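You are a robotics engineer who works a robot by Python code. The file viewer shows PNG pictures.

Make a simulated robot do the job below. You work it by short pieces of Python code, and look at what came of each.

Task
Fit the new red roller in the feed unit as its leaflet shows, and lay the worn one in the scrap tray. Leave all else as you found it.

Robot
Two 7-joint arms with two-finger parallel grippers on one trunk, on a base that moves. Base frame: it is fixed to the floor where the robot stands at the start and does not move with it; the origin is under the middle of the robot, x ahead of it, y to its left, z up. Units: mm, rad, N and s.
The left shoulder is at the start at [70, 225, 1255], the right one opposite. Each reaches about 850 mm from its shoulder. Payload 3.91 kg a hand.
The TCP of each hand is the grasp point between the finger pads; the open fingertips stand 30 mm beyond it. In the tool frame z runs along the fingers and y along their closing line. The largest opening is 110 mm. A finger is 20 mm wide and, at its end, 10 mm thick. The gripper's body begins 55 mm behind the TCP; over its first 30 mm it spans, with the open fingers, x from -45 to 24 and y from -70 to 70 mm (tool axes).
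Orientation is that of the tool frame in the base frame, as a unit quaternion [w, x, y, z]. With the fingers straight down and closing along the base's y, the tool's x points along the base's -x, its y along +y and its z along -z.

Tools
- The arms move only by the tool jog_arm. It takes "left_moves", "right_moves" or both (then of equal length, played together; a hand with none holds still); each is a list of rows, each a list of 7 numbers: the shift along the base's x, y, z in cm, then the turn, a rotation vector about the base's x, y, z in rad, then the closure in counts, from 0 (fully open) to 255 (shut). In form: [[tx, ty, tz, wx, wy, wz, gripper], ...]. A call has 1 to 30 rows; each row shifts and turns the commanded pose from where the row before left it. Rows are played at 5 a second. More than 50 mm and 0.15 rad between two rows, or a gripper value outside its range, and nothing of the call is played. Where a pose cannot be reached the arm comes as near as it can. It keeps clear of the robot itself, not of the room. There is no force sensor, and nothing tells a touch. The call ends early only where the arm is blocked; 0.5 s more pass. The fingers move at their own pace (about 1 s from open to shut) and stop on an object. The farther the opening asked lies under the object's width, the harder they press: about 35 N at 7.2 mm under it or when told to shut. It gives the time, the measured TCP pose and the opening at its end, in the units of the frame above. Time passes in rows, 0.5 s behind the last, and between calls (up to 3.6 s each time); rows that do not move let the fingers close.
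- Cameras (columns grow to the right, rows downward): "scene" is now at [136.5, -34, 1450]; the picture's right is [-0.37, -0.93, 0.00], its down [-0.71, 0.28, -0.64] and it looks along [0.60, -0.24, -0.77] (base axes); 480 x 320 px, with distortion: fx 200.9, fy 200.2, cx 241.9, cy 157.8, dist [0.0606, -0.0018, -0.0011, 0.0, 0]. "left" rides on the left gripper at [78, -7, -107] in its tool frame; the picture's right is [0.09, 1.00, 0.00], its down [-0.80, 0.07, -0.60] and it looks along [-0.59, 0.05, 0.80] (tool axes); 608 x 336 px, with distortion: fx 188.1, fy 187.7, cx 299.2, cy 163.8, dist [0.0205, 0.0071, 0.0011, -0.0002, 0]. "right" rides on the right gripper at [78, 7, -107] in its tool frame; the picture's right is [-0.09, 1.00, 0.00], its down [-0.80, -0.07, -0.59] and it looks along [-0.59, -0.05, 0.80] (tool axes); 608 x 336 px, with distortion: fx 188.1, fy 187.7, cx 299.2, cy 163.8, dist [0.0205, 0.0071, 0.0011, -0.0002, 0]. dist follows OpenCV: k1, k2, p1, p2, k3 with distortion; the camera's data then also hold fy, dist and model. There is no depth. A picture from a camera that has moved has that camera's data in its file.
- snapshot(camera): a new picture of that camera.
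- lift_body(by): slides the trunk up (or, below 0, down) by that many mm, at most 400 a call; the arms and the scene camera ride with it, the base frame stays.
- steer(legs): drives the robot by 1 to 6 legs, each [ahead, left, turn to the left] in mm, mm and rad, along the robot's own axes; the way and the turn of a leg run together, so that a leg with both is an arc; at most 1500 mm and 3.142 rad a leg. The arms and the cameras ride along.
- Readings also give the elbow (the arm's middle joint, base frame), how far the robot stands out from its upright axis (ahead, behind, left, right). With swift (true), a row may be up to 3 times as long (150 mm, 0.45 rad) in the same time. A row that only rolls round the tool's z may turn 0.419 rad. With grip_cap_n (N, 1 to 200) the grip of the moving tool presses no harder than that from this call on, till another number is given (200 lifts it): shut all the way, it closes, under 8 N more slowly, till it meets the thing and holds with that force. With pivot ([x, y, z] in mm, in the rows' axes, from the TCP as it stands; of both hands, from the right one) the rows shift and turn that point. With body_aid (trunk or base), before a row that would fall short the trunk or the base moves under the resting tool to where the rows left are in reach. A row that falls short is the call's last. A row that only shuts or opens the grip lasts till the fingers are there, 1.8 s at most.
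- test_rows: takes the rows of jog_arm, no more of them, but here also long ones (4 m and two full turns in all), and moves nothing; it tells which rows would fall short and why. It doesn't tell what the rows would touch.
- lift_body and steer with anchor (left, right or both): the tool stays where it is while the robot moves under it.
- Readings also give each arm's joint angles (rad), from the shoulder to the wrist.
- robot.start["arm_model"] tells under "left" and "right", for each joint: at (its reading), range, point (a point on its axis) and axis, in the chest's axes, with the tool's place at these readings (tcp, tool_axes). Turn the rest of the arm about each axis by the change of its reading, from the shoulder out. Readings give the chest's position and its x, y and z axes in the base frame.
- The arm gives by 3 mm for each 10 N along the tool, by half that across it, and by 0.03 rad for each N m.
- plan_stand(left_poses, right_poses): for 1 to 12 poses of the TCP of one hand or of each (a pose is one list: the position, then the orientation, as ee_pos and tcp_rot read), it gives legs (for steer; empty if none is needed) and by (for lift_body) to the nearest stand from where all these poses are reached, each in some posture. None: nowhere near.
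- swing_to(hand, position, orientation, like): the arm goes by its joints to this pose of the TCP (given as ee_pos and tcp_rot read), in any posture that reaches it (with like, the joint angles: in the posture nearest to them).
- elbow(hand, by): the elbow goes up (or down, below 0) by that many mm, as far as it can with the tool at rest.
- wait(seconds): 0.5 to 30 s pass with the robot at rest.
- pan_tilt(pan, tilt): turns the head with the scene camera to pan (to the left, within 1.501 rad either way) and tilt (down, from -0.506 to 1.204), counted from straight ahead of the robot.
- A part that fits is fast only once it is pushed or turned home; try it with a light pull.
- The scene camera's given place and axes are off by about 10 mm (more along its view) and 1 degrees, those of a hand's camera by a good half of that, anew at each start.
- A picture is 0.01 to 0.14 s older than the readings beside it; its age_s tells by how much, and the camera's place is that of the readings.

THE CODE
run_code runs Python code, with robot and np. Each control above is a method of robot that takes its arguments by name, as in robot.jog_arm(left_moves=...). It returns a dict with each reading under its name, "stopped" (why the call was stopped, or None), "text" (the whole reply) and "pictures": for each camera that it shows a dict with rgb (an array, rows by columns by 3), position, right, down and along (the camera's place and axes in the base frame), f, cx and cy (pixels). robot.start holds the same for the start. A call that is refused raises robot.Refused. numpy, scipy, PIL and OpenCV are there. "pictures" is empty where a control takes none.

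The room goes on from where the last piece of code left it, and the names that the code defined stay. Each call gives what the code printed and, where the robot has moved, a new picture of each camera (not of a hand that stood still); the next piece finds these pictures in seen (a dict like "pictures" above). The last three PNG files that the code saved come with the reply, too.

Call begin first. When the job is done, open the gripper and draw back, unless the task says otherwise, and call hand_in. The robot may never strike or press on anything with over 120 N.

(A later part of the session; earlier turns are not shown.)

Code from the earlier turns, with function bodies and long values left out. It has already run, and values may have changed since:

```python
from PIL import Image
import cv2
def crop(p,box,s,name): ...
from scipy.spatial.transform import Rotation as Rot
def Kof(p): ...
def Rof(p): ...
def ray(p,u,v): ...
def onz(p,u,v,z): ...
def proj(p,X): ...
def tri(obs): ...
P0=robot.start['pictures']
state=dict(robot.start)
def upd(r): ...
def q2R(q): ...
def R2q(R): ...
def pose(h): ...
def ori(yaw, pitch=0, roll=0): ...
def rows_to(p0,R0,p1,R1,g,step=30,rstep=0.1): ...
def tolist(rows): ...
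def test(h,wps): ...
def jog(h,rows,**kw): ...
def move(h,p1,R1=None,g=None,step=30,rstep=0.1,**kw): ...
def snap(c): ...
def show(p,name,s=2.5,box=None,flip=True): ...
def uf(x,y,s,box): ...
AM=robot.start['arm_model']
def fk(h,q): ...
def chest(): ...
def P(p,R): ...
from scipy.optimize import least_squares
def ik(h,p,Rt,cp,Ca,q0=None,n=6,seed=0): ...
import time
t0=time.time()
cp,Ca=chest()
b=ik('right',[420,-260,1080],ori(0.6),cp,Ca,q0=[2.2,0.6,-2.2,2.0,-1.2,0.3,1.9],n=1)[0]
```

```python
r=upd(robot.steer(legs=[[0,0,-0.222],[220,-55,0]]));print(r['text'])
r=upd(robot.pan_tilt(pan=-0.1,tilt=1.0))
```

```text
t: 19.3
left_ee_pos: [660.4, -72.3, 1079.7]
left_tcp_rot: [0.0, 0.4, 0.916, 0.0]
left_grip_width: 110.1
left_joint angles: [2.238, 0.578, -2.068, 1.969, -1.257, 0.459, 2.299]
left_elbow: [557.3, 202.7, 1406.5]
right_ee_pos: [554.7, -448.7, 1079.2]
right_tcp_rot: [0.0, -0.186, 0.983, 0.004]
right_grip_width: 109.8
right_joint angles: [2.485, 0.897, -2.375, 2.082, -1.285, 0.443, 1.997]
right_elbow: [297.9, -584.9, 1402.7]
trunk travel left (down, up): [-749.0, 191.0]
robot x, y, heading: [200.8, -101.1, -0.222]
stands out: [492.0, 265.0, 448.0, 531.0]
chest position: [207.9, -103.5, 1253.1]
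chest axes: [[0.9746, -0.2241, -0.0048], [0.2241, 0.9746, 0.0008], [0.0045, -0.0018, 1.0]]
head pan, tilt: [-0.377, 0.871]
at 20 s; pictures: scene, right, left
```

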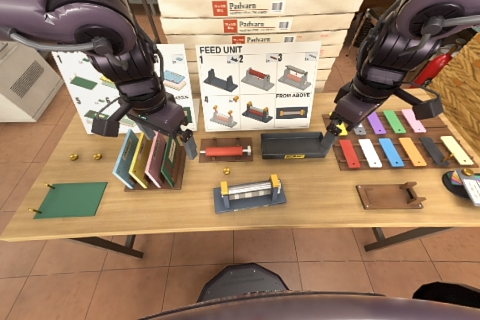

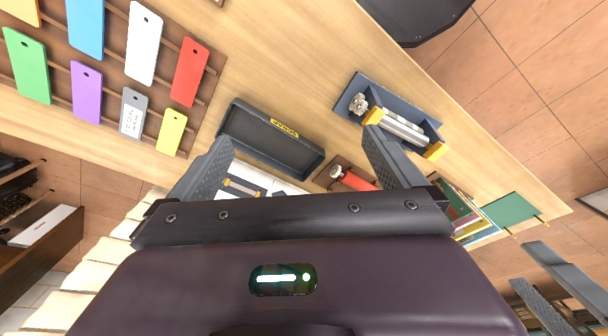

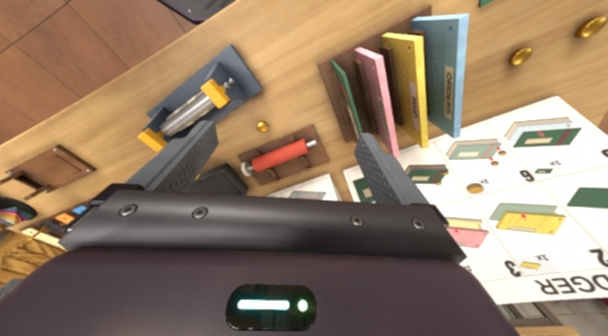

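```python
r=move('left',[560,40,1110],ori(-1.0))
r=upd(robot.lift_body(by=-50))
V={}
def view(name,h='right'):
    p=snap(h); p['tcp'],p['Rt']=pose(h); p['hand']=h; V[name]=p; return p
r=move('right',[540,-370,1000],ori(1.36))
p=view('r1'); show(p,'a.png',4,(130,0,480,220))
print(state['right_joint angles'])
```

```text
left at [ 555.9   41.9 1110.4] err [-4.1  1.9  0.4] roterr [ 0.004 -0.002  0.001] w 110.1
right at [ 540.1 -371.8  998.7] err [ 0.1 -1.8 -1.3] roterr [0.004 0.001 0.001] w 109.8
[2.361, 0.763, -2.269, 2.21, -1.162, 0.379, 1.314]
at 27 s; pictures: scene, right, left, a.png
```

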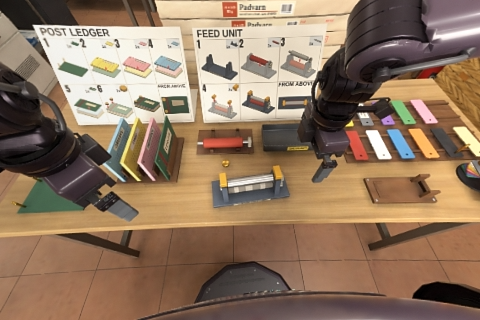

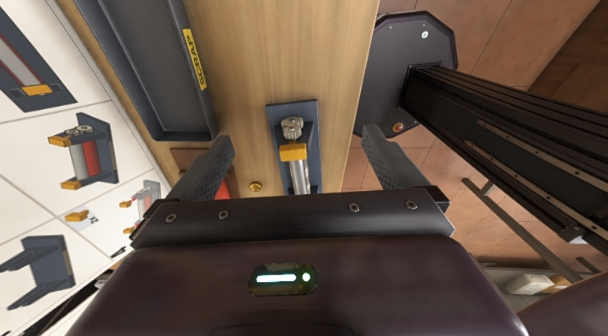

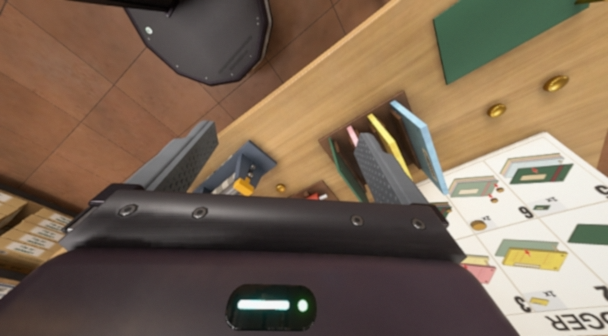

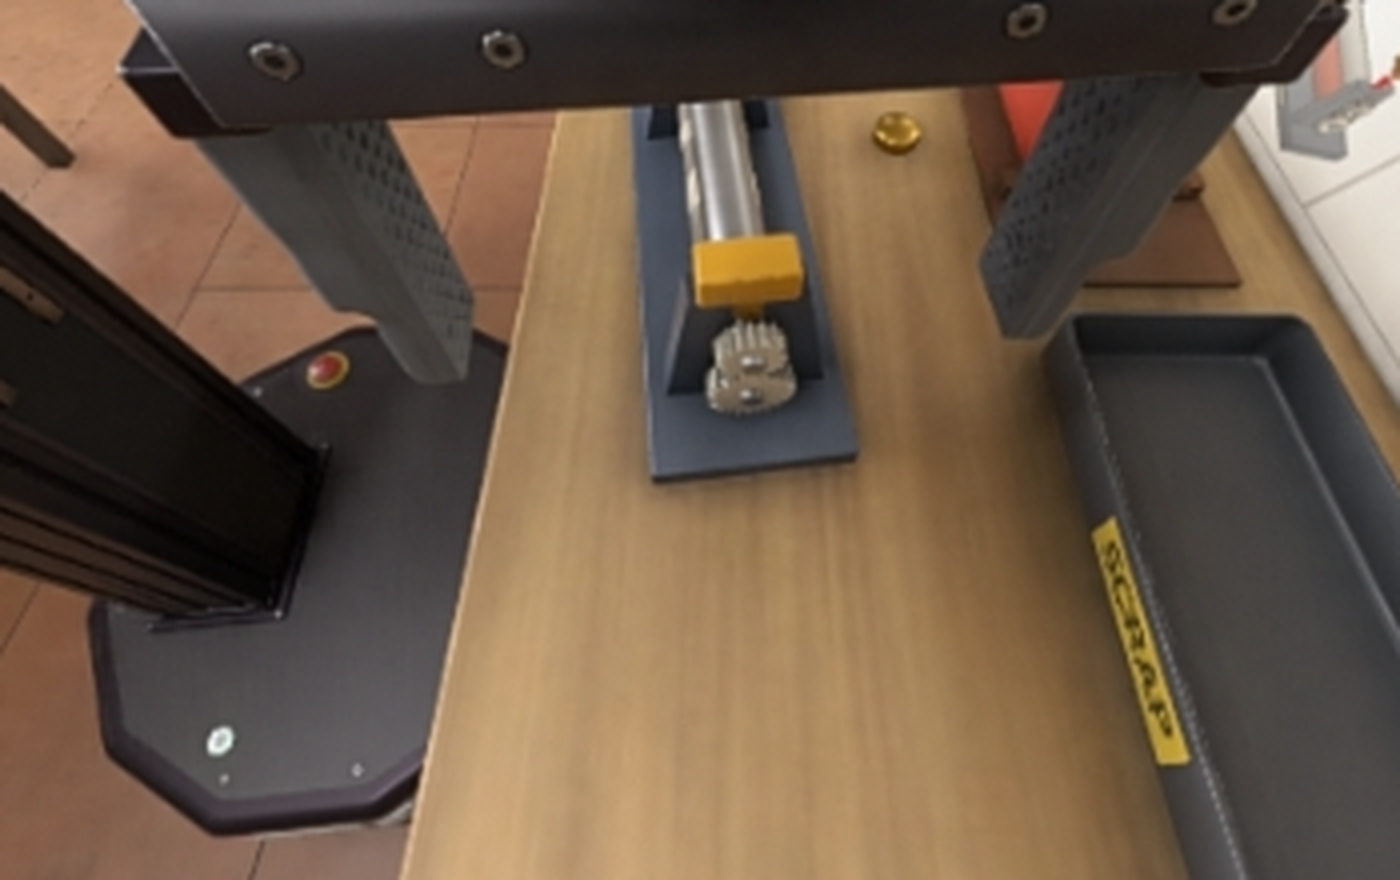

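```python
for n,p,y in [('r2',[560,-290,975],1.36),('r3',[590,-150,985],1.36),('r4',[560,-240,985],-0.2),('r5',[560,-215,985],-0.75),('r6',[575,-260,985],0.55),('r7',[540,-290,985],2.1)]:
    move('right',p,ori(y)); view(n)
def grid(names,fn,box=(130,0,480,220),s=2.2,cols=2):
    ims=[Image.fromarray(V[n]['rgb']).crop(box) for n in names]
    w,h=int(ims[0].width*s),int(ims[0].height*s)
    G=Image.new('RGB',(w*cols,h*((len(ims)+cols-1)//cols)))
    for i,im in enumerate(ims): G.paste(im.resize((w,h),Image.LANCZOS),((i%cols)*w,(i//cols)*h))
    G.save(fn)
grid(['r2','r3','r4','r5','r6','r7'],'a.png')
```

```text
right at [ 562.  -289.3  974.9] err [ 2.   0.7 -0.1] roterr [-0.006 -0.002 -0.002] w 109.8
right at [ 587.2 -150.7  985.1] err [-2.8 -0.7  0.1] roterr [-0.002 -0.001 -0.002] w 109.8
right at [ 564.9 -234.5  986. ] err [4.9 5.5 1. ] roterr [0.    0.004 0.104] w 109.8
right at [ 565.3 -234.7  985.8] err [  5.3 -19.7   0.8] roterr [0.001 0.004 0.654] w 109.8
right at [ 575.7 -260.8  985.2] err [ 0.7 -0.8  0.2] roterr [0.009 0.007 0.001] w 109.8
right at [ 538.7 -287.   986.5] err [-1.3  3.   1.5] roterr [-0.002 -0.003 -0.006] w 109.8
at 40 s; pictures: scene, right, a.png
```

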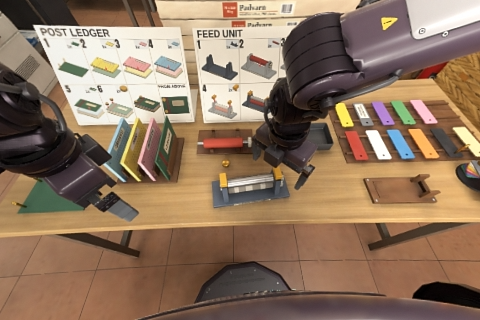

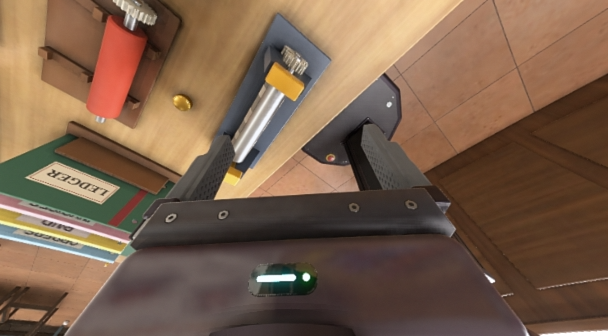

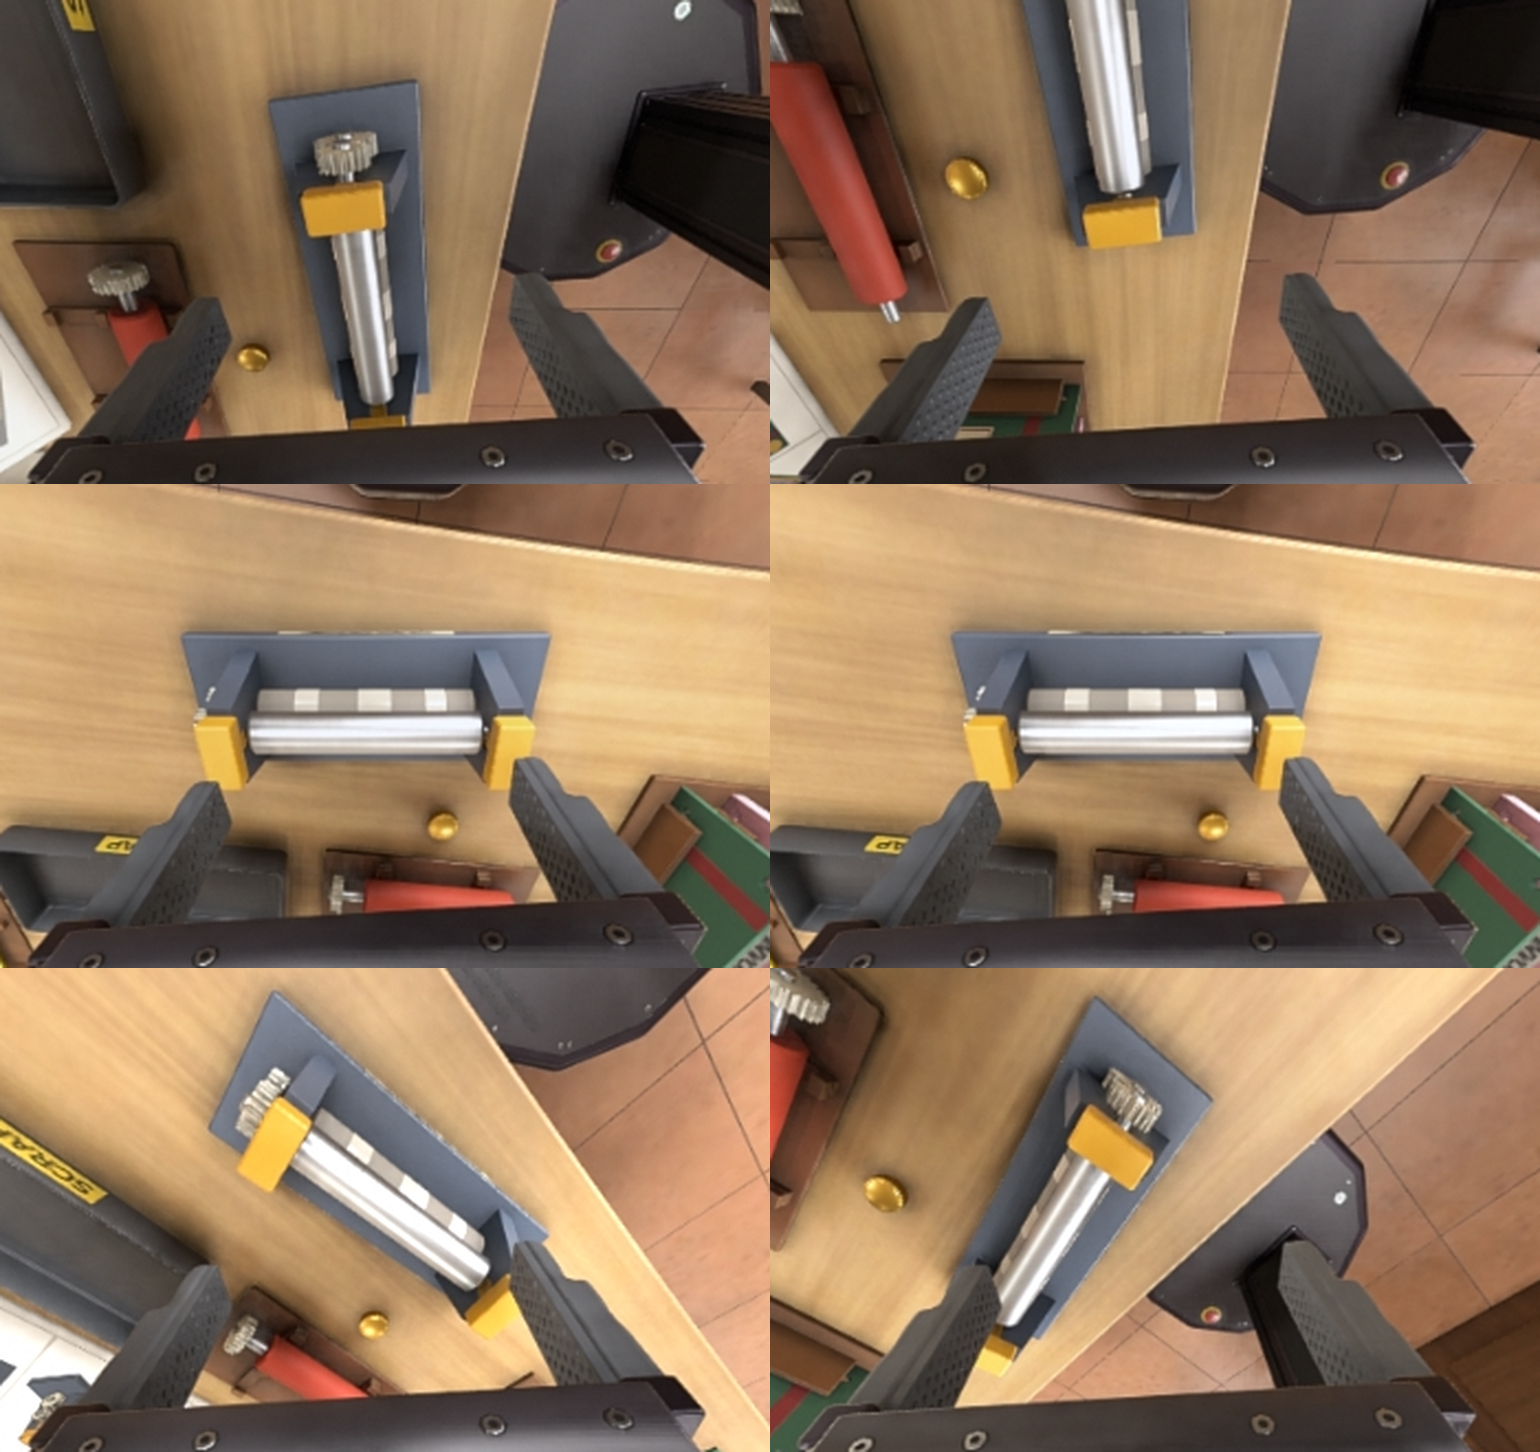

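```python
def g(i,x,y): return ((x-770*(i%2))/2.2+129.5,(y-484*(i//2))/2.2-0.5)
obs={'r2':dict(pRF=g(0,270,101),pRN=g(0,416,83),pLN=g(0,429,392),nut=g(0,253,358),cR_oF=g(0,301,202),cR_oN=g(0,384,194),cR_iN=g(0,386,227),cR_iF=g(0,308,236)),
'r3':dict(nut=g(1,966,178),pLN=g(1,1195,233),pLF=g(1,1076,246),cL_iF=g(1,1083,210),cL_iN=g(1,1157,204),cL_oN=g(1,1160,241),cL_oF=g(1,1089,249)),
'r4':dict(pRN=g(2,182,635),pLN=g(2,550,636),nut=g(2,442,826),cR_oN=g(2,194,721),cR_iN=g(2,229,721),cR_iF=g(2,238,790),cR_oF=g(2,206,790),cL_iN=g(2,499,720),cL_oN=g(2,535,720),cL_iF=g(2,490,790)),
'r6':dict(pRN=g(4,275,992),pRF=g(4,209,1129),pLN=g(4,547,1233),nut=g(4,373,1325),cR_oN=g(4,278,1102),cR_iN=g(4,308,1124),cR_iF=g(4,267,1191),cR_oF=g(4,237,1171)),
'r7':dict(pRF=g(5,1095,998),pRN=g(5,1212,1101),nut=g(5,885,1193),cR_oF=g(5,1084,1111),cR_oN=g(5,1153,1160),cR_iN=g(5,1132,1191),cR_iF=g(5,1068,1144))}
b=(130,0,480,220)
obs['r1']=dict(pRN=uf(653,477,4,b),pRF=uf(856,455,4,b),nut=uf(897,132,4,b),cR_iN=uf(694,242,4,b),cR_iF=uf(795,234,4,b))
CAL={'right':np.zeros(6),'left':np.zeros(6)}
def cal(p,d=None):
    d=CAL[p['hand']] if d is None else d
    Rm=Rof(p); U,_,Vt=np.linalg.svd(Rm); Rm=U@Vt
    R2=Rm@Rot.from_rotvec(d[3:]/1000).as_matrix()
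    q=dict(p); q['position']=np.array(p['position'])+Rm@d[:3]; q['right'],q['down'],q['along']=R2.T; return q
names=sorted({k for o in obs.values() for k in o})
X0={}
for k in names:
    oo=[(V[v],*o[k]) for v,o in obs.items() if k in o]
    if len(oo)>1: X0[k]=tri(oo)[0]
names=list(X0)
def res(x):
    out=[x[:3]/6*0.5,x[3:6]/10*0.5]
    for v,o in obs.items():
        c=cal(V[v],x[:6])
        for k,uv in o.items():
            if k in X0: i=names.index(k); out.append(proj(c,x[6+3*i:9+3*i])[0]-uv)
    return np.concatenate(out)
x0=np.r_[np.zeros(6),np.concatenate([X0[k] for k in names])]
print('rms0',res(x0).std())
s=least_squares(res,x0,loss='soft_l1');print('rms',s.fun.std(),s.x[:6])
print(np.sqrt(np.diag(np.linalg.inv(s.jac.T@s.jac)))[:6]*0.5)
for i,k in enumerate(names): print(k,s.x[6+3*i:9+3*i])
CAL['right']=s.x[:6].copy()
```

```text
rms0 1.4788707746056042
rms 0.6532708233355535 [ 3.696 -0.325 -2.476 -8.024  2.679 -4.576]
[0.786 3.53  4.801 4.024 3.154 3.049]
cL_iF [ 604.694 -176.796  899.344]
cL_iN [ 571.895 -167.841  888.975]
cL_oN [ 575.343 -150.087  888.774]
cR_iF [ 581.997 -307.132  897.447]
cR_iN [ 547.2   -299.619  894.444]
cR_oF [ 579.649 -322.131  897.729]
cR_oN [ 544.068 -314.671  895.978]
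nut [ 692.119 -194.517  801.751]
pLN [ 557.128 -117.85   806.143]
pRF [ 598.057 -357.653  803.632]
pRN [ 515.889 -342.34   805.583]
at 40 s; pictures: none, as the robot has not moved
```

```python
U=dict(x=577.6,y=-237.7,yaw=-0.1815)
def W(u,v,z,U_=None):
    U_=U if U_ is None else U_
    c,s=np.cos(U_['yaw']),np.sin(U_['yaw'])
    return np.array([U_['x']+v*c-u*s,U_['y']+v*s+u*c,z])
def toU(X):
    c,s=np.cos(U['yaw']),np.sin(U['yaw']);dx,dy=X[0]-U['x'],X[1]-U['y']
    return np.array([-dx*s+dy*c,dx*c+dy*s,X[2]])
YR=U['yaw']+np.pi/2
move('right',W(-75,0,985),ori(YR))
move('right',W(75,0,985),ori(YR))
move('right',W(75,0,945),ori(YR)); view('r8')
move('right',W(0,0,945),ori(YR)); view('r9')
move('right',W(-75,0,945),ori(YR)); view('r10')
move('right',W(-160,0,945),ori(YR))
move('right',W(-160,0,890),ori(YR,0.35)); view('r11')
grid(['r8','r9','r10','r11'],'a.png',box=(200,0,400,200),s=3.8)
```

```text
right at [ 564.8 -314.3  983.7] err [ 0.738 -2.832 -1.3  ] roterr [-0.    -0.003  0.   ] w 109.8
right at [ 591.9 -163.2  984.5] err [ 0.762  0.732 -0.5  ] roterr [ 0.003 -0.003  0.003] w 109.8
right at [ 591.4 -163.1  944.5] err [ 0.262  0.832 -0.5  ] roterr [0.006 0.008 0.002] w 109.8
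right at [ 575.5 -238.5  944.5] err [-2.1 -0.8 -0.5] roterr [0. 0. 0.] w 109.8
right at [ 564.6 -310.6  946.2] err [0.538 0.868 1.2  ] roterr [0. 0. 0.] w 109.8
right at [ 548.5 -397.7  945.5] err [-0.219 -2.628  0.5  ] roterr [-0.002 -0.007  0.   ] w 109.8
right at [ 550.6 -396.   888.9] err [ 1.881 -0.928 -1.1  ] roterr [-0.     0.002 -0.001] w 109.8
at 50 s; pictures: scene, right, a.png
```

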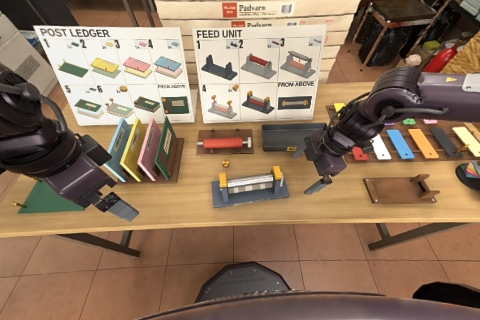

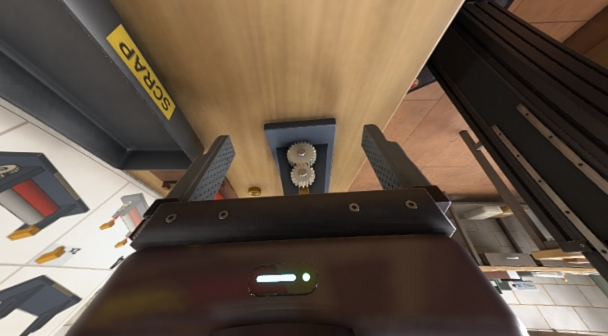

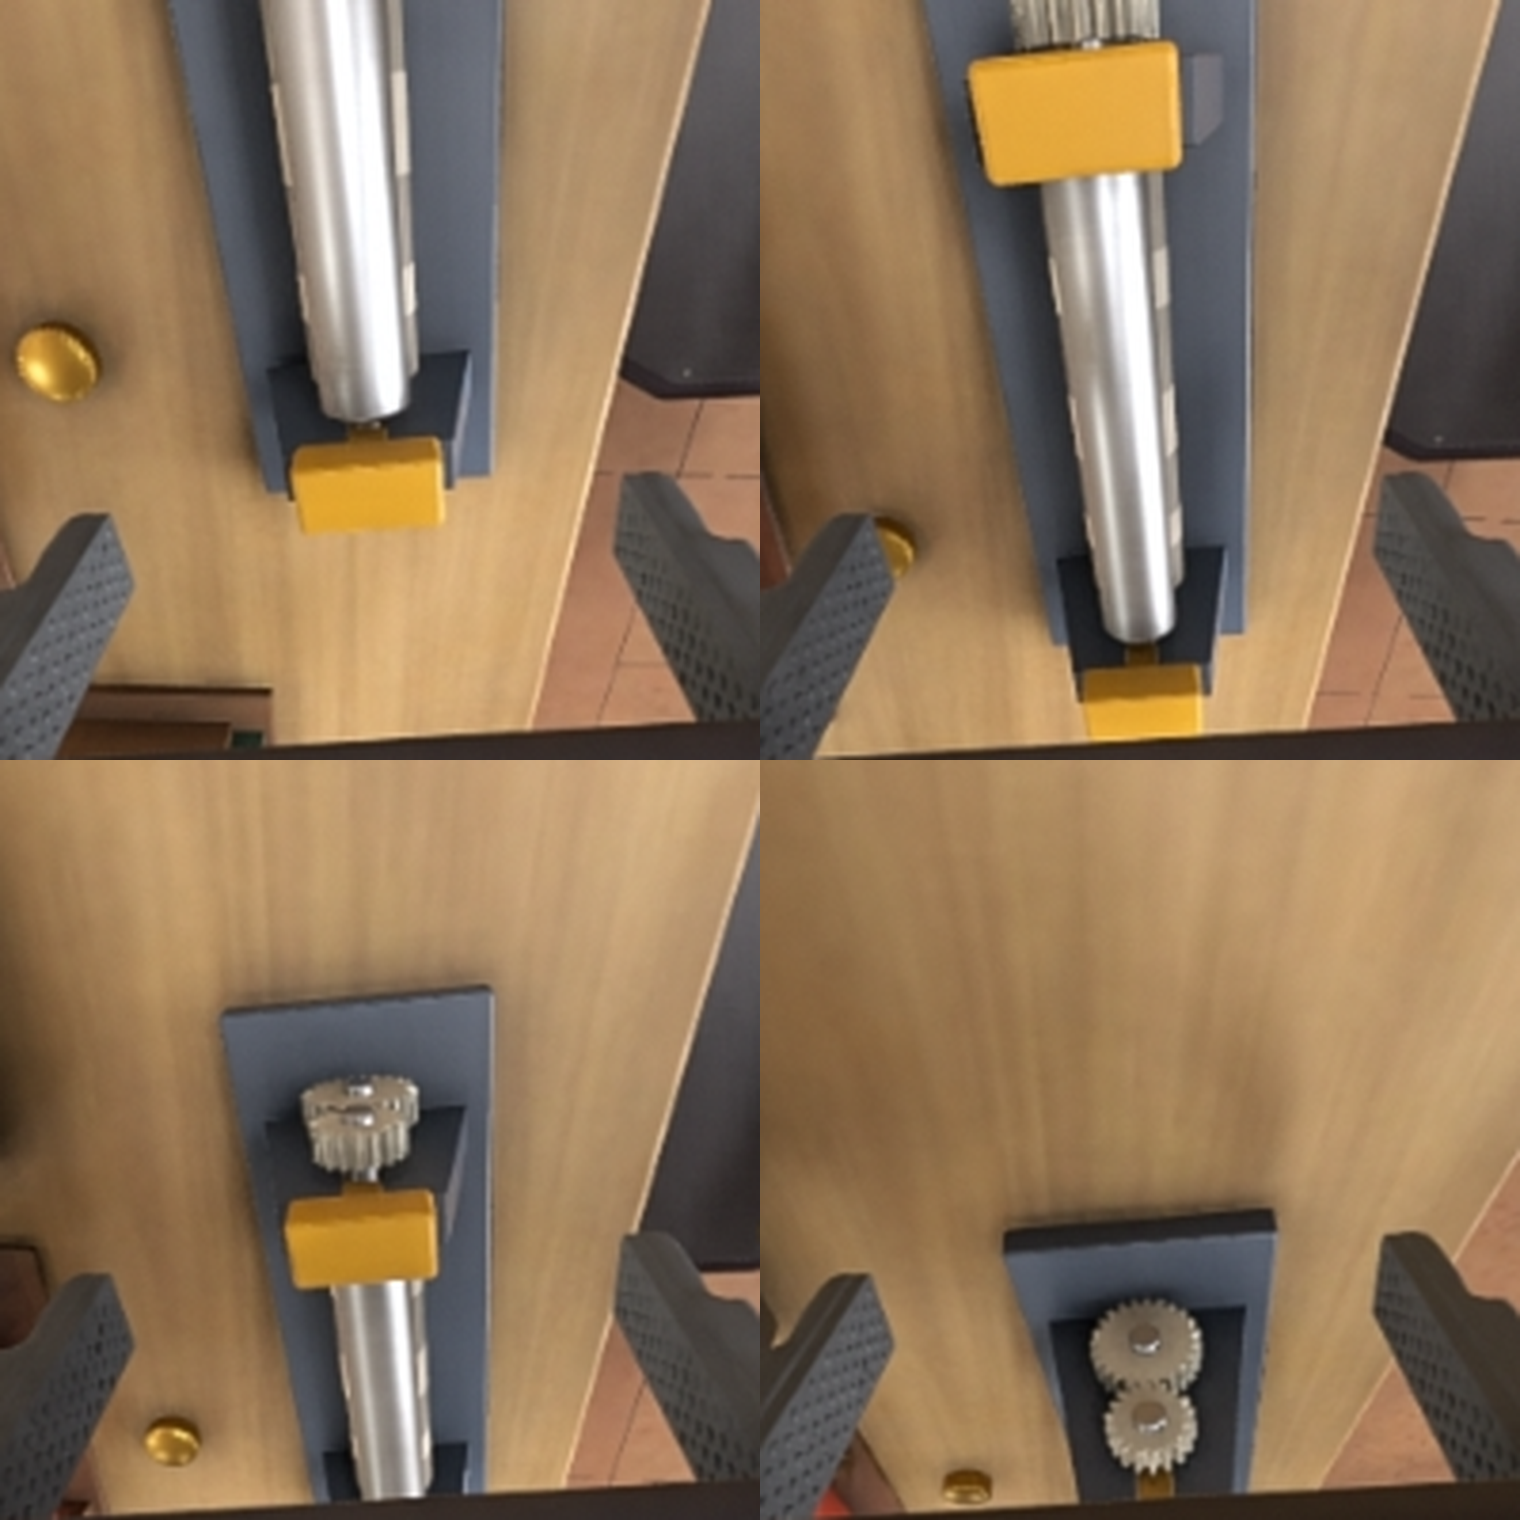

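```python
from scipy.ndimage import map_coordinates, gaussian_filter
import itertools
GM=np.zeros((336,608),np.uint8)
cv2.fillPoly(GM,[np.array([(120,336),(125,240),(145,195),(170,188),(190,153),(218,131),(232,131),(239,153),(222,196),(380,186),(358,146),(360,120),(379,120),(404,142),(430,181),(447,183),(460,240),(608,336)])],1)
def boxpts(c,h): return np.array([[c[0]+sx*h[0],c[1]+sy*h[1],c[2]+sz*h[2]] for sx in(-1,1) for sy in(-1,1) for sz in(-1,1)])
PN=['x','y','yaw','pL','pW','pz','pt','cu','cw','cl','cz','ch']
M=dict(x=577.6,y=-237.7,yaw=-0.1815,pL=228,pW=84,pz=805,pt=10,cu=74.6,cw=17,cl=36,cz=896,ch=15)
def boxes(M):
    out={'plate':boxpts((0,0,M['pz']-M['pt']/2),(M['pL']/2,M['pW']/2,M['pt']/2))}
    for n,s in(('cR',-1),('cL',1)): out[n]=boxpts((s*M['cu'],0,M['cz']-M['ch']/2),(M['cw']/2,M['cl']/2,M['ch']/2))
    return {k:np.array([W(*p,M) for p in v]) for k,v in out.items()}
def feat(p,kind):
    a=p['rgb'].astype(float)+1
    if kind=='plate': return gaussian_filter((a[...,2]-a[...,0])/(a.sum(2)+30),0.5)
    return gaussian_filter((a[...,0]-a[...,2]*1.8)/255,0.5)
def measure(M,views,d,rad=3,dv=None):
    B=boxes(M);ms=[]
    for vi,v in enumerate(views):
        c=cal(V[v],d+(dv[vi] if dv is not None else 0))
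        for k,Pw in B.items():
            F=feat(V[v],'plate' if k=='plate' else 'cap')
            uv=proj(c,Pw);hull=cv2.convexHull(uv.astype(np.float32),returnPoints=False)[:,0];cen=uv.mean(0)
            for i,j in zip(hull,np.roll(hull,-1)):
                ln=np.linalg.norm(uv[i]-uv[j])
                if ln<6: continue
                for t in np.linspace(0,1,int(min(ln/3,16))+3)[1:-1]:
                    if min(t,1-t)*ln<2.5: continue
                    X=Pw[i]*(1-t)+Pw[j]*t; q=proj(c,X)[0]
                    if not(5<q[0]<602 and 5<q[1]<330) or GM[int(q[1]),int(q[0])]: continue
                    e=(uv[j]-uv[i])/ln;n=np.array([e[1],-e[0]]);n*=np.sign(n@(q-cen))
                    ss=np.arange(-rad-1,rad+1.01,0.25);pr=map_coordinates(F,[q[1]+ss*n[1],q[0]+ss*n[0]],order=1)
                    gr=-(pr[4:]-pr[:-4]);a=np.argmax(gr)
                    if a<2 or a>len(gr)-3 or gr[a]<(0.04 if k=='plate' else 0.1): continue
                    w=np.clip(gr-gr[a]*0.5,0,None)*(abs(np.arange(len(gr))-a)<6);off=(w*ss[2:-2]).sum()/w.sum()
                    ms.append((vi,k,i,j,t,q+off*n,n))
    return ms
def fitunit(M,views,d,free=PN,fitcal=True,iters=3):
    M=dict(M);dv=np.zeros((len(views),6));d=d.copy();d0=d.copy()
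    for it in range(iters):
        ms=measure(M,views,d,rad=4 if it==0 else 2,dv=dv)
        grp={}
        for m in ms: grp.setdefault((m[0],m[1]),[]).append(m)
        grp={k:[np.array([m[i] for m in l]) for i in range(2,7)] for k,l in grp.items()}
        nf=len(free)
        def f(x):
            M2=dict(M);M2.update(zip(free,x[:nf]));B=boxes(M2);dd=x[nf:nf+6];dvv=x[nf+6:].reshape(-1,6)
            cs=[cal(V[v],dd+dvv[i]) for i,v in enumerate(views)]
            out=[(dd/np.array([6,6,6,10,10,10]) if fitcal else (dd-d0)*100),(dvv/np.array([.4,.4,.4,1.5,1.5,1.5])).ravel()]
            for (vi,k),(i,j,t,q,n) in grp.items():
                X=B[k][i]*(1-t[:,None])+B[k][j]*t[:,None]
                r=((proj(cs[vi],X)-q)*n).sum(1)/0.6
                out.append(np.sign(r)*np.sqrt(np.log1p(r*r)))
            return np.concatenate(out)
        s=least_squares(f,np.r_[[M[k] for k in free],d,dv.ravel()],x_scale='jac')
        M.update(zip(free,s.x[:nf]));d=s.x[nf:nf+6];dv=s.x[nf+6:].reshape(-1,6)
    print(len(ms),'rms',s.fun[6+dv.size:].std()*0.6,'cal',d);print({k:round(float(v),3) for k,v in M.items()})
    print('sd',np.sqrt(np.diag(np.linalg.inv(s.jac.T@s.jac)))[:nf+6]);print(dv.round(1))
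    return M,d,dv
vs=['r1','r2','r3','r4','r6','r7','r8','r9','r10','r11']
M,dR,dv=fitunit(M,vs,CAL['right'],iters=4)
def over(p,polys,box,s,fn=None,d=None,col=(0,255,0)):
    c=cal(p,d);im=np.array(Image.fromarray(p['rgb']).crop(box).resize((int((box[2]-box[0])*s),int((box[3]-box[1])*s)),Image.LANCZOS))
    for pl in polys:
        pl=np.atleast_2d(pl);uv=((proj(c,pl)+0.5-box[:2])*s*16).astype(np.int32)
        if len(pl)==1: cv2.circle(im,tuple(int(a) for a in uv[0]),48,col,1,cv2.LINE_AA,4)
        else: cv2.polylines(im,[uv],False,col,1,cv2.LINE_AA,4)
    if fn: Image.fromarray(im).save(fn)
    return im
def bedges(Pw): return [Pw[[i,j]] for i in range(8) for j in range(i+1,8) if bin(i^j).count('1')==1]
E=sum([bedges(b) for b in boxes(M).values()],[])
ims=[over(V[v],E,(200,0,400,200),3.8,d=dR) for v in('r4','r8','r10','r7')]
Image.fromarray(np.vstack([np.hstack(ims[:2]),np.hstack(ims[2:])])).save('a.png')
```

```text
756 rms 0.34248518722527316 cal [  3.103  -5.756   0.985 -18.182   0.725   0.415]
{'x': 577.382, 'y': -237.775, 'yaw': -0.186, 'pL': 228.797, 'pW': 84.917, 'pz': 803.151, 'pt': 3.771, 'cu': 75.126, 'cw': 18.062, 'cl': 37.708, 'cz': 889.397, 'ch': 10.359}
sd [0.364 0.367 0.003 0.862 0.429 2.965 1.45  0.214 0.171 0.213 2.803 0.459 0.475 1.857 2.488 2.349 1.8   2.279]
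[[-0.1  0.2 -0.1 -0.7 -0.3 -0.2]
 [ 0.1 -0.  -0.2 -0.   0.6  0.2]
 [-0.2 -0.2 -0.2  0.7 -0.9 -0.6]
 [ 0.4 -0.   0.2  0.5  1.5  1. ]
 [-0.2 -0.4 -0.   0.8  0.1  0.1]
 [ 0.4  0.1  0.3 -1.3  1.2  0.1]
 [ 0.1  0.1  0.  -0.1  0.3 -0.2]
 [-0.   0.4  0.1 -1.1 -1.1 -0.1]
 [-0.4 -0.1 -0.3  0.7 -1.1 -0.3]
 [-0.1 -0.   0.1  0.1 -0.3 -0.1]]
at 50 s; pictures: a.png
```

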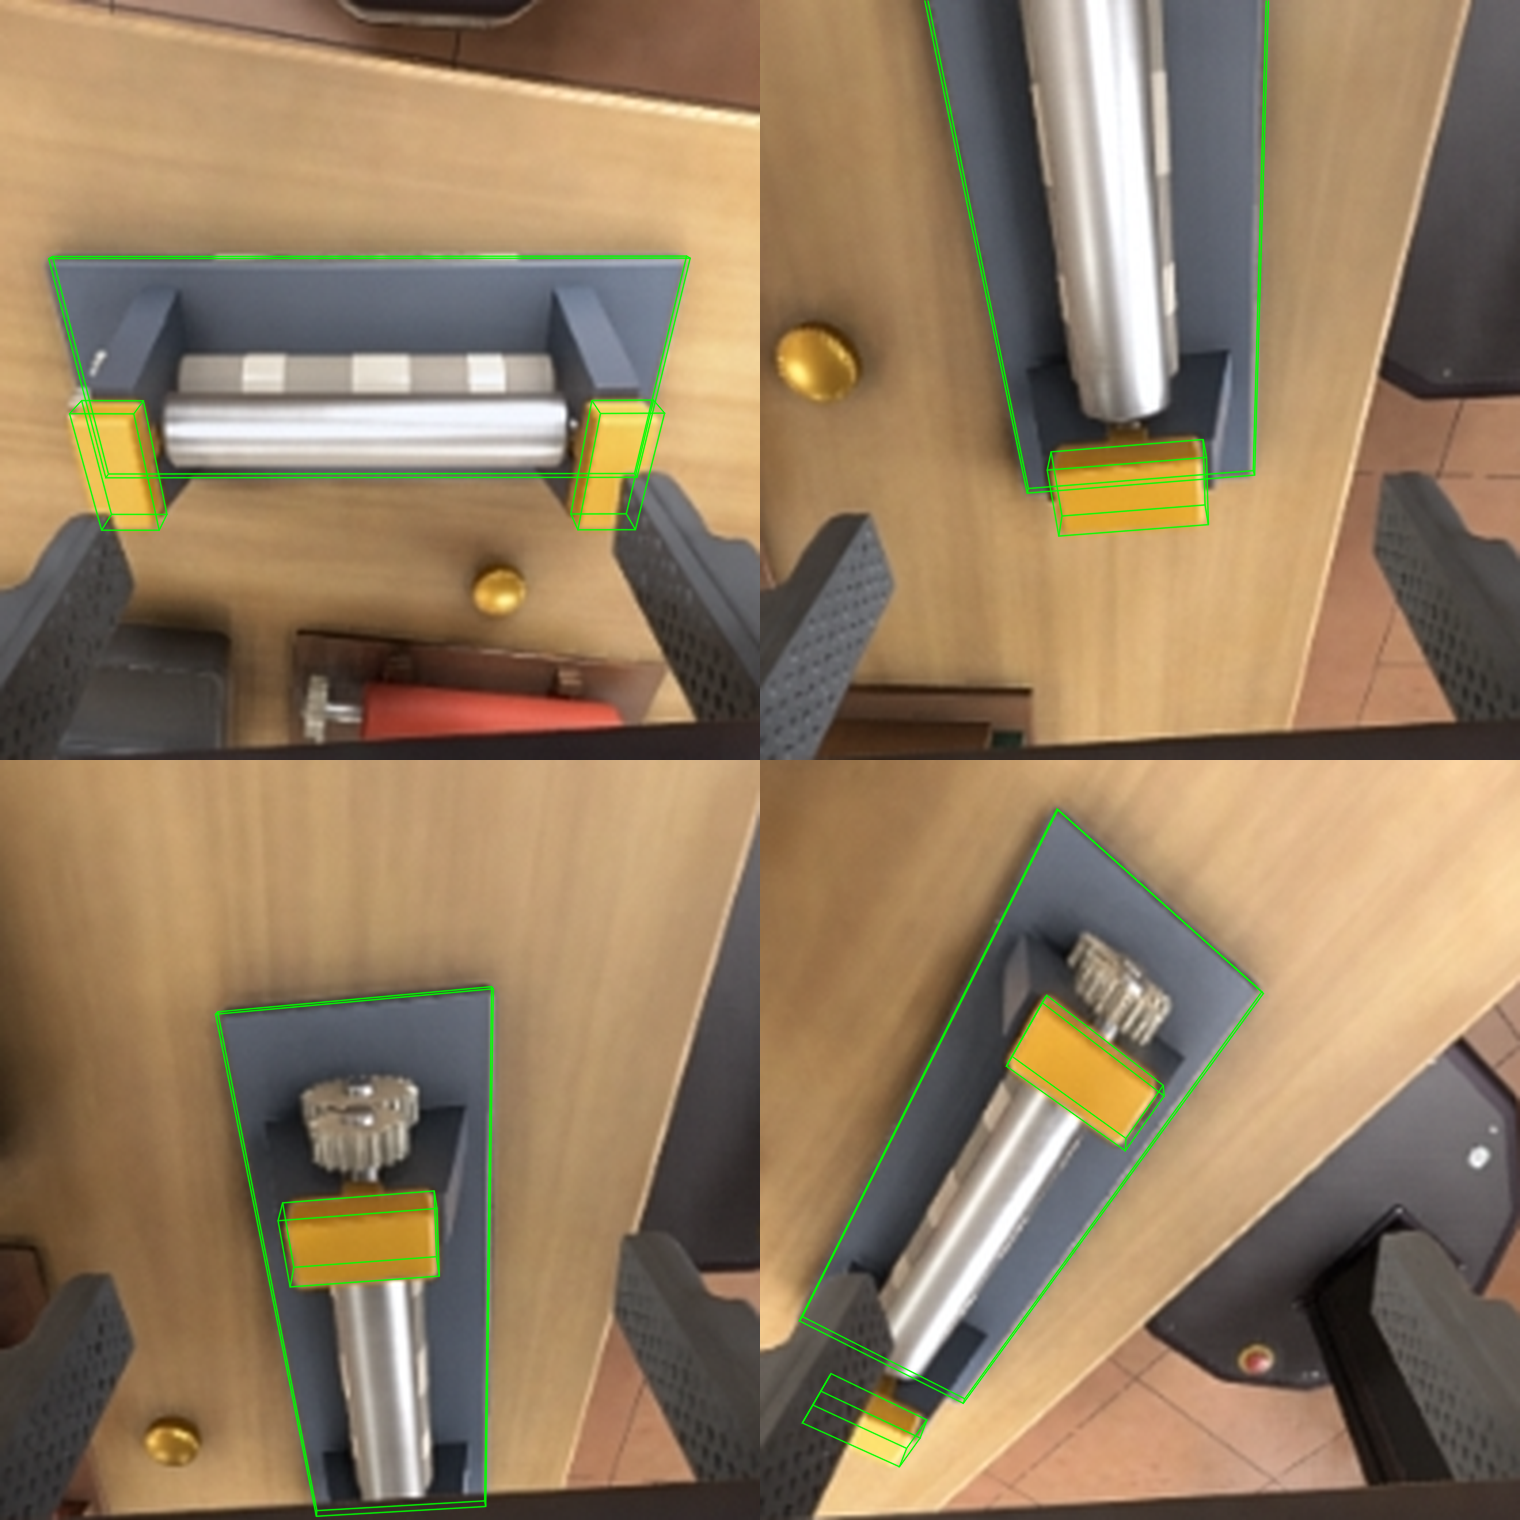

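```python
def T2W(p,X): return p['tcp']+p['Rt'].apply(X)
p=V['r8']
def fing(p,w=109.8):
    return [T2W(p,np.array([[10,s*w/2,-30],[10,s*w/2,30],[-10,s*w/2,30],[-10,s*w/2,-30]])) for s in(-1,1)]
a=over(p,fing(p),(190,110,260,200),10,d=dR);b=over(p,fing(p),(345,110,415,200),10,d=dR)
Image.fromarray(np.hstack([a,b])).save('a.png')
for v in vs:
    p=V[v];print(v,p['Rt'].inv().apply(p['position']-p['tcp']),(p['Rt'].inv()*Rot.from_matrix(Rof(p))).as_rotvec())
```

```text
r1 [  76.86     7.358 -104.6  ] [-0.483 -0.524  1.599]
r2 [  76.277    8.667 -106.425] [-0.482 -0.527  1.597]
r3 [  77.368    5.979 -105.812] [-0.484 -0.526  1.597]
r4 [  77.792    6.391 -105.191] [-0.482 -0.528  1.6  ]
r6 [  77.278    7.951 -106.434] [-0.481 -0.525  1.598]
r7 [  79.746    5.896 -105.436] [-0.482 -0.527  1.595]
r8 [  77.799    5.723 -106.233] [-0.477 -0.526  1.598]
r9 [  76.43     6.525 -106.6  ] [-0.483 -0.525  1.595]
r10 [  77.282    8.402 -105.8  ] [-0.486 -0.527  1.595]
r11 [  77.254    8.041 -107.645] [-0.481 -0.527  1.598]
at 50 s; pictures: a.png
```

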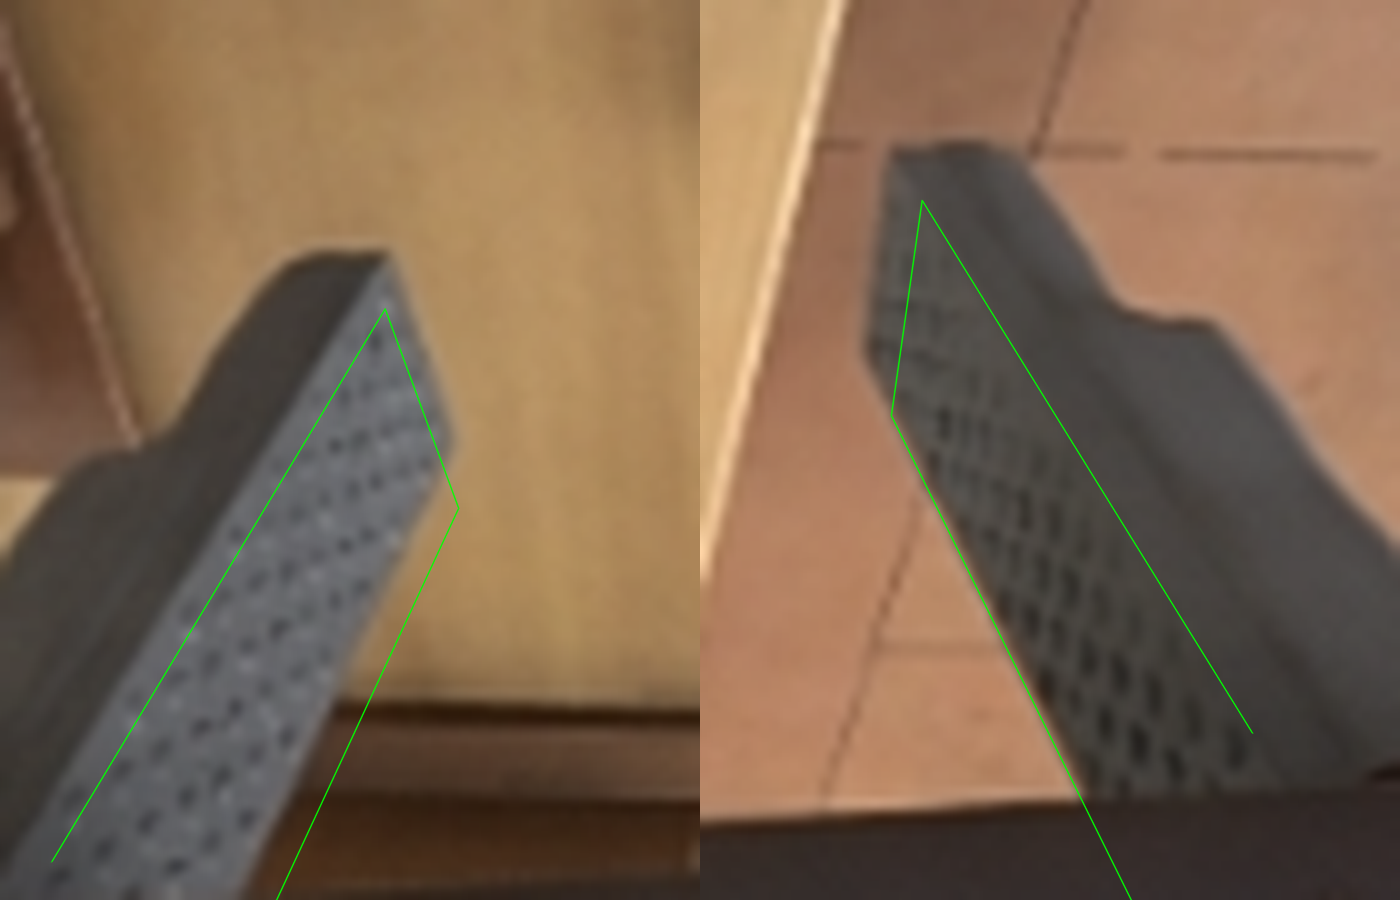

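```python
U.update(x=M['x'],y=M['y'],yaw=M['yaw']);YR=U['yaw']+np.pi/2
move('right',W(-160,0,985),ori(YR))
move('right',W(-60,-20,985),ori(YR,0,0.55)); view('r12')
move('right',W(-60,20,985),ori(YR,0,-0.5)); view('r13')
move('right',W(-40,0,975),ori(YR,-0.45,0)); view('r14')
move('right',W(0,-40,950),ori(0.0,0.5,0)); view('r15')
move('right',W(0,-40,985),ori(0.6,0,0))
grid(['r12','r13','r14','r15'],'a.png',box=(150,0,450,200),s=2.5)
```

```text
right at [ 546.1 -393.1  987. ] err [-1.694  1.915  2.   ] roterr [-0.    -0.003 -0.004] w 109.8
right at [ 548.5 -292.9  982.5] err [ 1.868  0.142 -2.5  ] roterr [-0.001 -0.     0.005] w 109.8
right at [ 585.3 -301.2  985.9] err [-0.642 -0.761  0.9  ] roterr [0.007 0.003 0.   ] w 109.8
right at [ 570.3 -275.2  974.3] err [ 0.315  1.885 -0.7  ] roterr [-0.003 -0.004  0.003] w 109.8
right at [ 542.4 -238.   953.4] err [ 4.328 -7.622  3.4  ] roterr [-0.073  0.097  0.155] w 109.8
right at [ 537.3 -230.6  983.8] err [-0.772 -0.222 -1.2  ] roterr [0.005 0.004 0.001] w 109.8
at 64 s; pictures: scene, right, a.png
```

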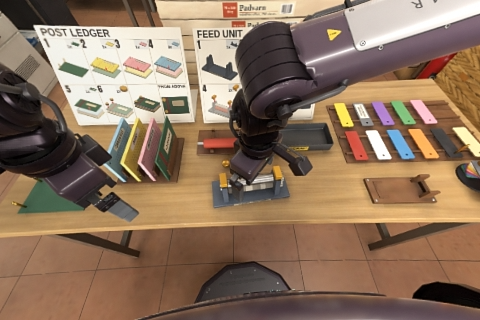

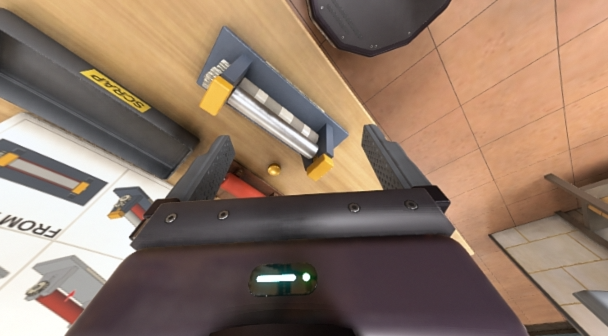

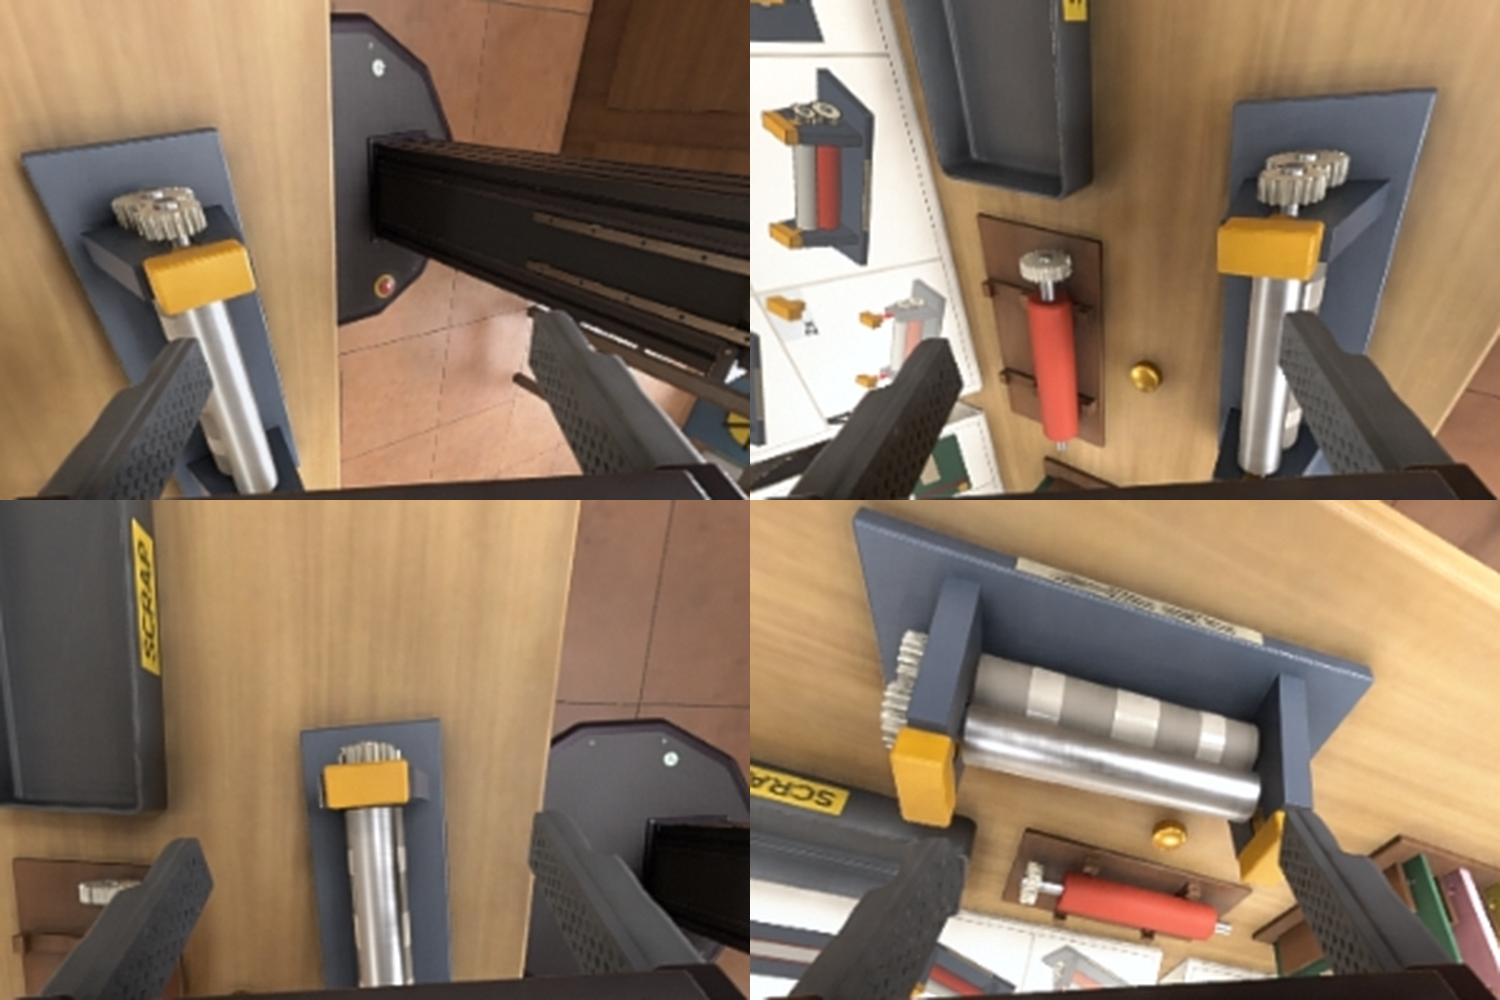

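```python
vs=['r1','r2','r3','r4','r6','r7','r8','r9','r10','r11','r12','r13','r14','r15']
def mount(h):
    ps=[p for p in V.values() if p['hand']==h]
    t=np.mean([p['Rt'].inv().apply(p['position']-p['tcp']) for p in ps],0)
    r=Rot.concatenate([p['Rt'].inv()*Rot.from_matrix(Rof(p)) for p in ps]).mean()
    return t,r
tR,rR=mount('right');print(tR,rR.as_matrix().T)
def toolcam(h,t,r):
    p=dict(P0[h]);p['position']=t;p['right'],p['down'],p['along']=r.as_matrix().T;p['hand']=h;return p
TC={'right':toolcam('right',tR,rR)}
FO={'right':np.array([[228.2,134.8],[235.2,153.3],[363.6,124.5],[361.0,144.7]])}
def fingres(h,d,hw=10,tz=30,w=109.8):
    X=[[hw,-w/2,tz],[-hw,-w/2,tz],[hw,w/2,tz],[-hw,w/2,tz]]
    return (proj(cal(TC[h],d),X)-FO[h]).ravel()
print(fingres('right',dR),fingres('right',np.zeros(6)))
def fitunit(M,views,d,free=PN,fitcal=True,iters=3,fw=1.0,verbose=True):
    M=dict(M);dv=np.zeros((len(views),6));d=d.copy();d0=d.copy();h=V[views[0]]['hand'];ex=np.zeros(2)
    for it in range(iters):
        ms=measure(M,views,d,rad=4 if it==0 else 2,dv=dv)
        grp={}
        for m in ms: grp.setdefault((m[0],m[1]),[]).append(m)
        grp={k:[np.array([m[i] for m in l]) for i in range(2,7)] for k,l in grp.items()}
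        nf=len(free)
        def f(x):
            M2=dict(M);M2.update(zip(free,x[:nf]));B=boxes(M2);dd=x[nf:nf+6];dvv=x[nf+8:].reshape(-1,6);e=x[nf+6:nf+8]
            cs=[cal(V[v],dd+dvv[i]) for i,v in enumerate(views)]
            out=[(dd/np.array([6,6,6,10,10,10]) if fitcal else (dd-d0)*100),(dvv/np.array([.5,.5,.5,1.5,1.5,1.5])).ravel(),e/[1,.5]]
            if h in FO: out.append(fw*fingres(h,dd,10+e[0],30+e[1])/0.5)
            for (vi,k),(i,j,t,q,n) in grp.items():
                X=B[k][i]*(1-t[:,None])+B[k][j]*t[:,None]
                r=((proj(cs[vi],X)-q)*n).sum(1)/0.6
                out.append(np.sign(r)*np.sqrt(np.log1p(r*r)))
            return np.concatenate(out)
        s=least_squares(f,np.r_[[M[k] for k in free],d,ex,dv.ravel()],x_scale='jac')
        M.update(zip(free,s.x[:nf]));d=s.x[nf:nf+6];ex=s.x[nf+6:nf+8];dv=s.x[nf+8:].reshape(-1,6)
    print(len(ms),'rms',s.fun[16+dv.size:].std()*0.6,'cal',d,ex);print({k:round(float(v),3) for k,v in M.items()})
    if verbose:
        print('sd',np.sqrt(np.diag(np.linalg.inv(s.jac.T@s.jac)))[:nf+6]);print('dv sd',dv.std(0))
        if h in FO: print('fing',fingres(h,d,10+ex[0],30+ex[1]))
    return M,d,dv
Ma,da,_=fitunit(M,vs,dR,fw=0)
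Mb,db,_=fitunit(Ma,vs,da,fw=1)
```

```text
[  77.313    6.94  -106.084] [[-0.088  0.996 -0.001]
 [-0.801 -0.071 -0.594]
 [-0.592 -0.052  0.804]]
[-2.677  4.661 -2.118  6.197  0.973  4.006  0.599  5.409] [1.991 1.144 2.032 3.007 4.505 0.376 4.    2.103]
1045 rms 0.35059480238075486 cal [  3.095  -1.639  -4.779 -18.441   2.281  -2.181] [-0. -0.]
{'x': 577.15, 'y': -237.78, 'yaw': -0.183, 'pL': 228.708, 'pW': 84.829, 'pz': 810.447, 'pt': 6.557, 'cu': 75.165, 'cw': 18.137, 'cl': 37.767, 'cz': 896.11, 'ch': 10.012}
sd [0.341 0.352 0.002 0.76  0.348 1.013 0.935 0.213 0.15  0.2   0.757 0.383 0.419 0.666 0.724 1.821 1.461 1.765]
dv sd [0.302 0.287 0.336 0.818 0.655 0.393]
fing [-0.262  0.228 -0.189  1.423 -1.717  0.211 -1.863  1.138]
1047 rms 0.35415913458535986 cal [  2.357  -1.233  -3.788 -18.506   2.652  -1.497] [-0.529 -0.022]
{'x': 577.776, 'y': -237.646, 'yaw': -0.183, 'pL': 227.671, 'pW': 84.372, 'pz': 811.249, 'pt': 7.08, 'cu': 74.877, 'cw': 18.089, 'cl': 37.581, 'cz': 896.409, 'ch': 10.034}
sd [0.256 0.28  0.002 0.687 0.32  0.903 0.92  0.188 0.146 0.19  0.579 0.377 0.298 0.432 0.51  1.768 1.409 1.578]
dv sd [0.36  0.325 0.318 0.839 0.865 0.49 ]
fing [ 0.276  0.188  0.001  0.493 -0.54   0.032 -0.64   0.019]
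at 64 s; pictures: none, as the robot has not moved
```

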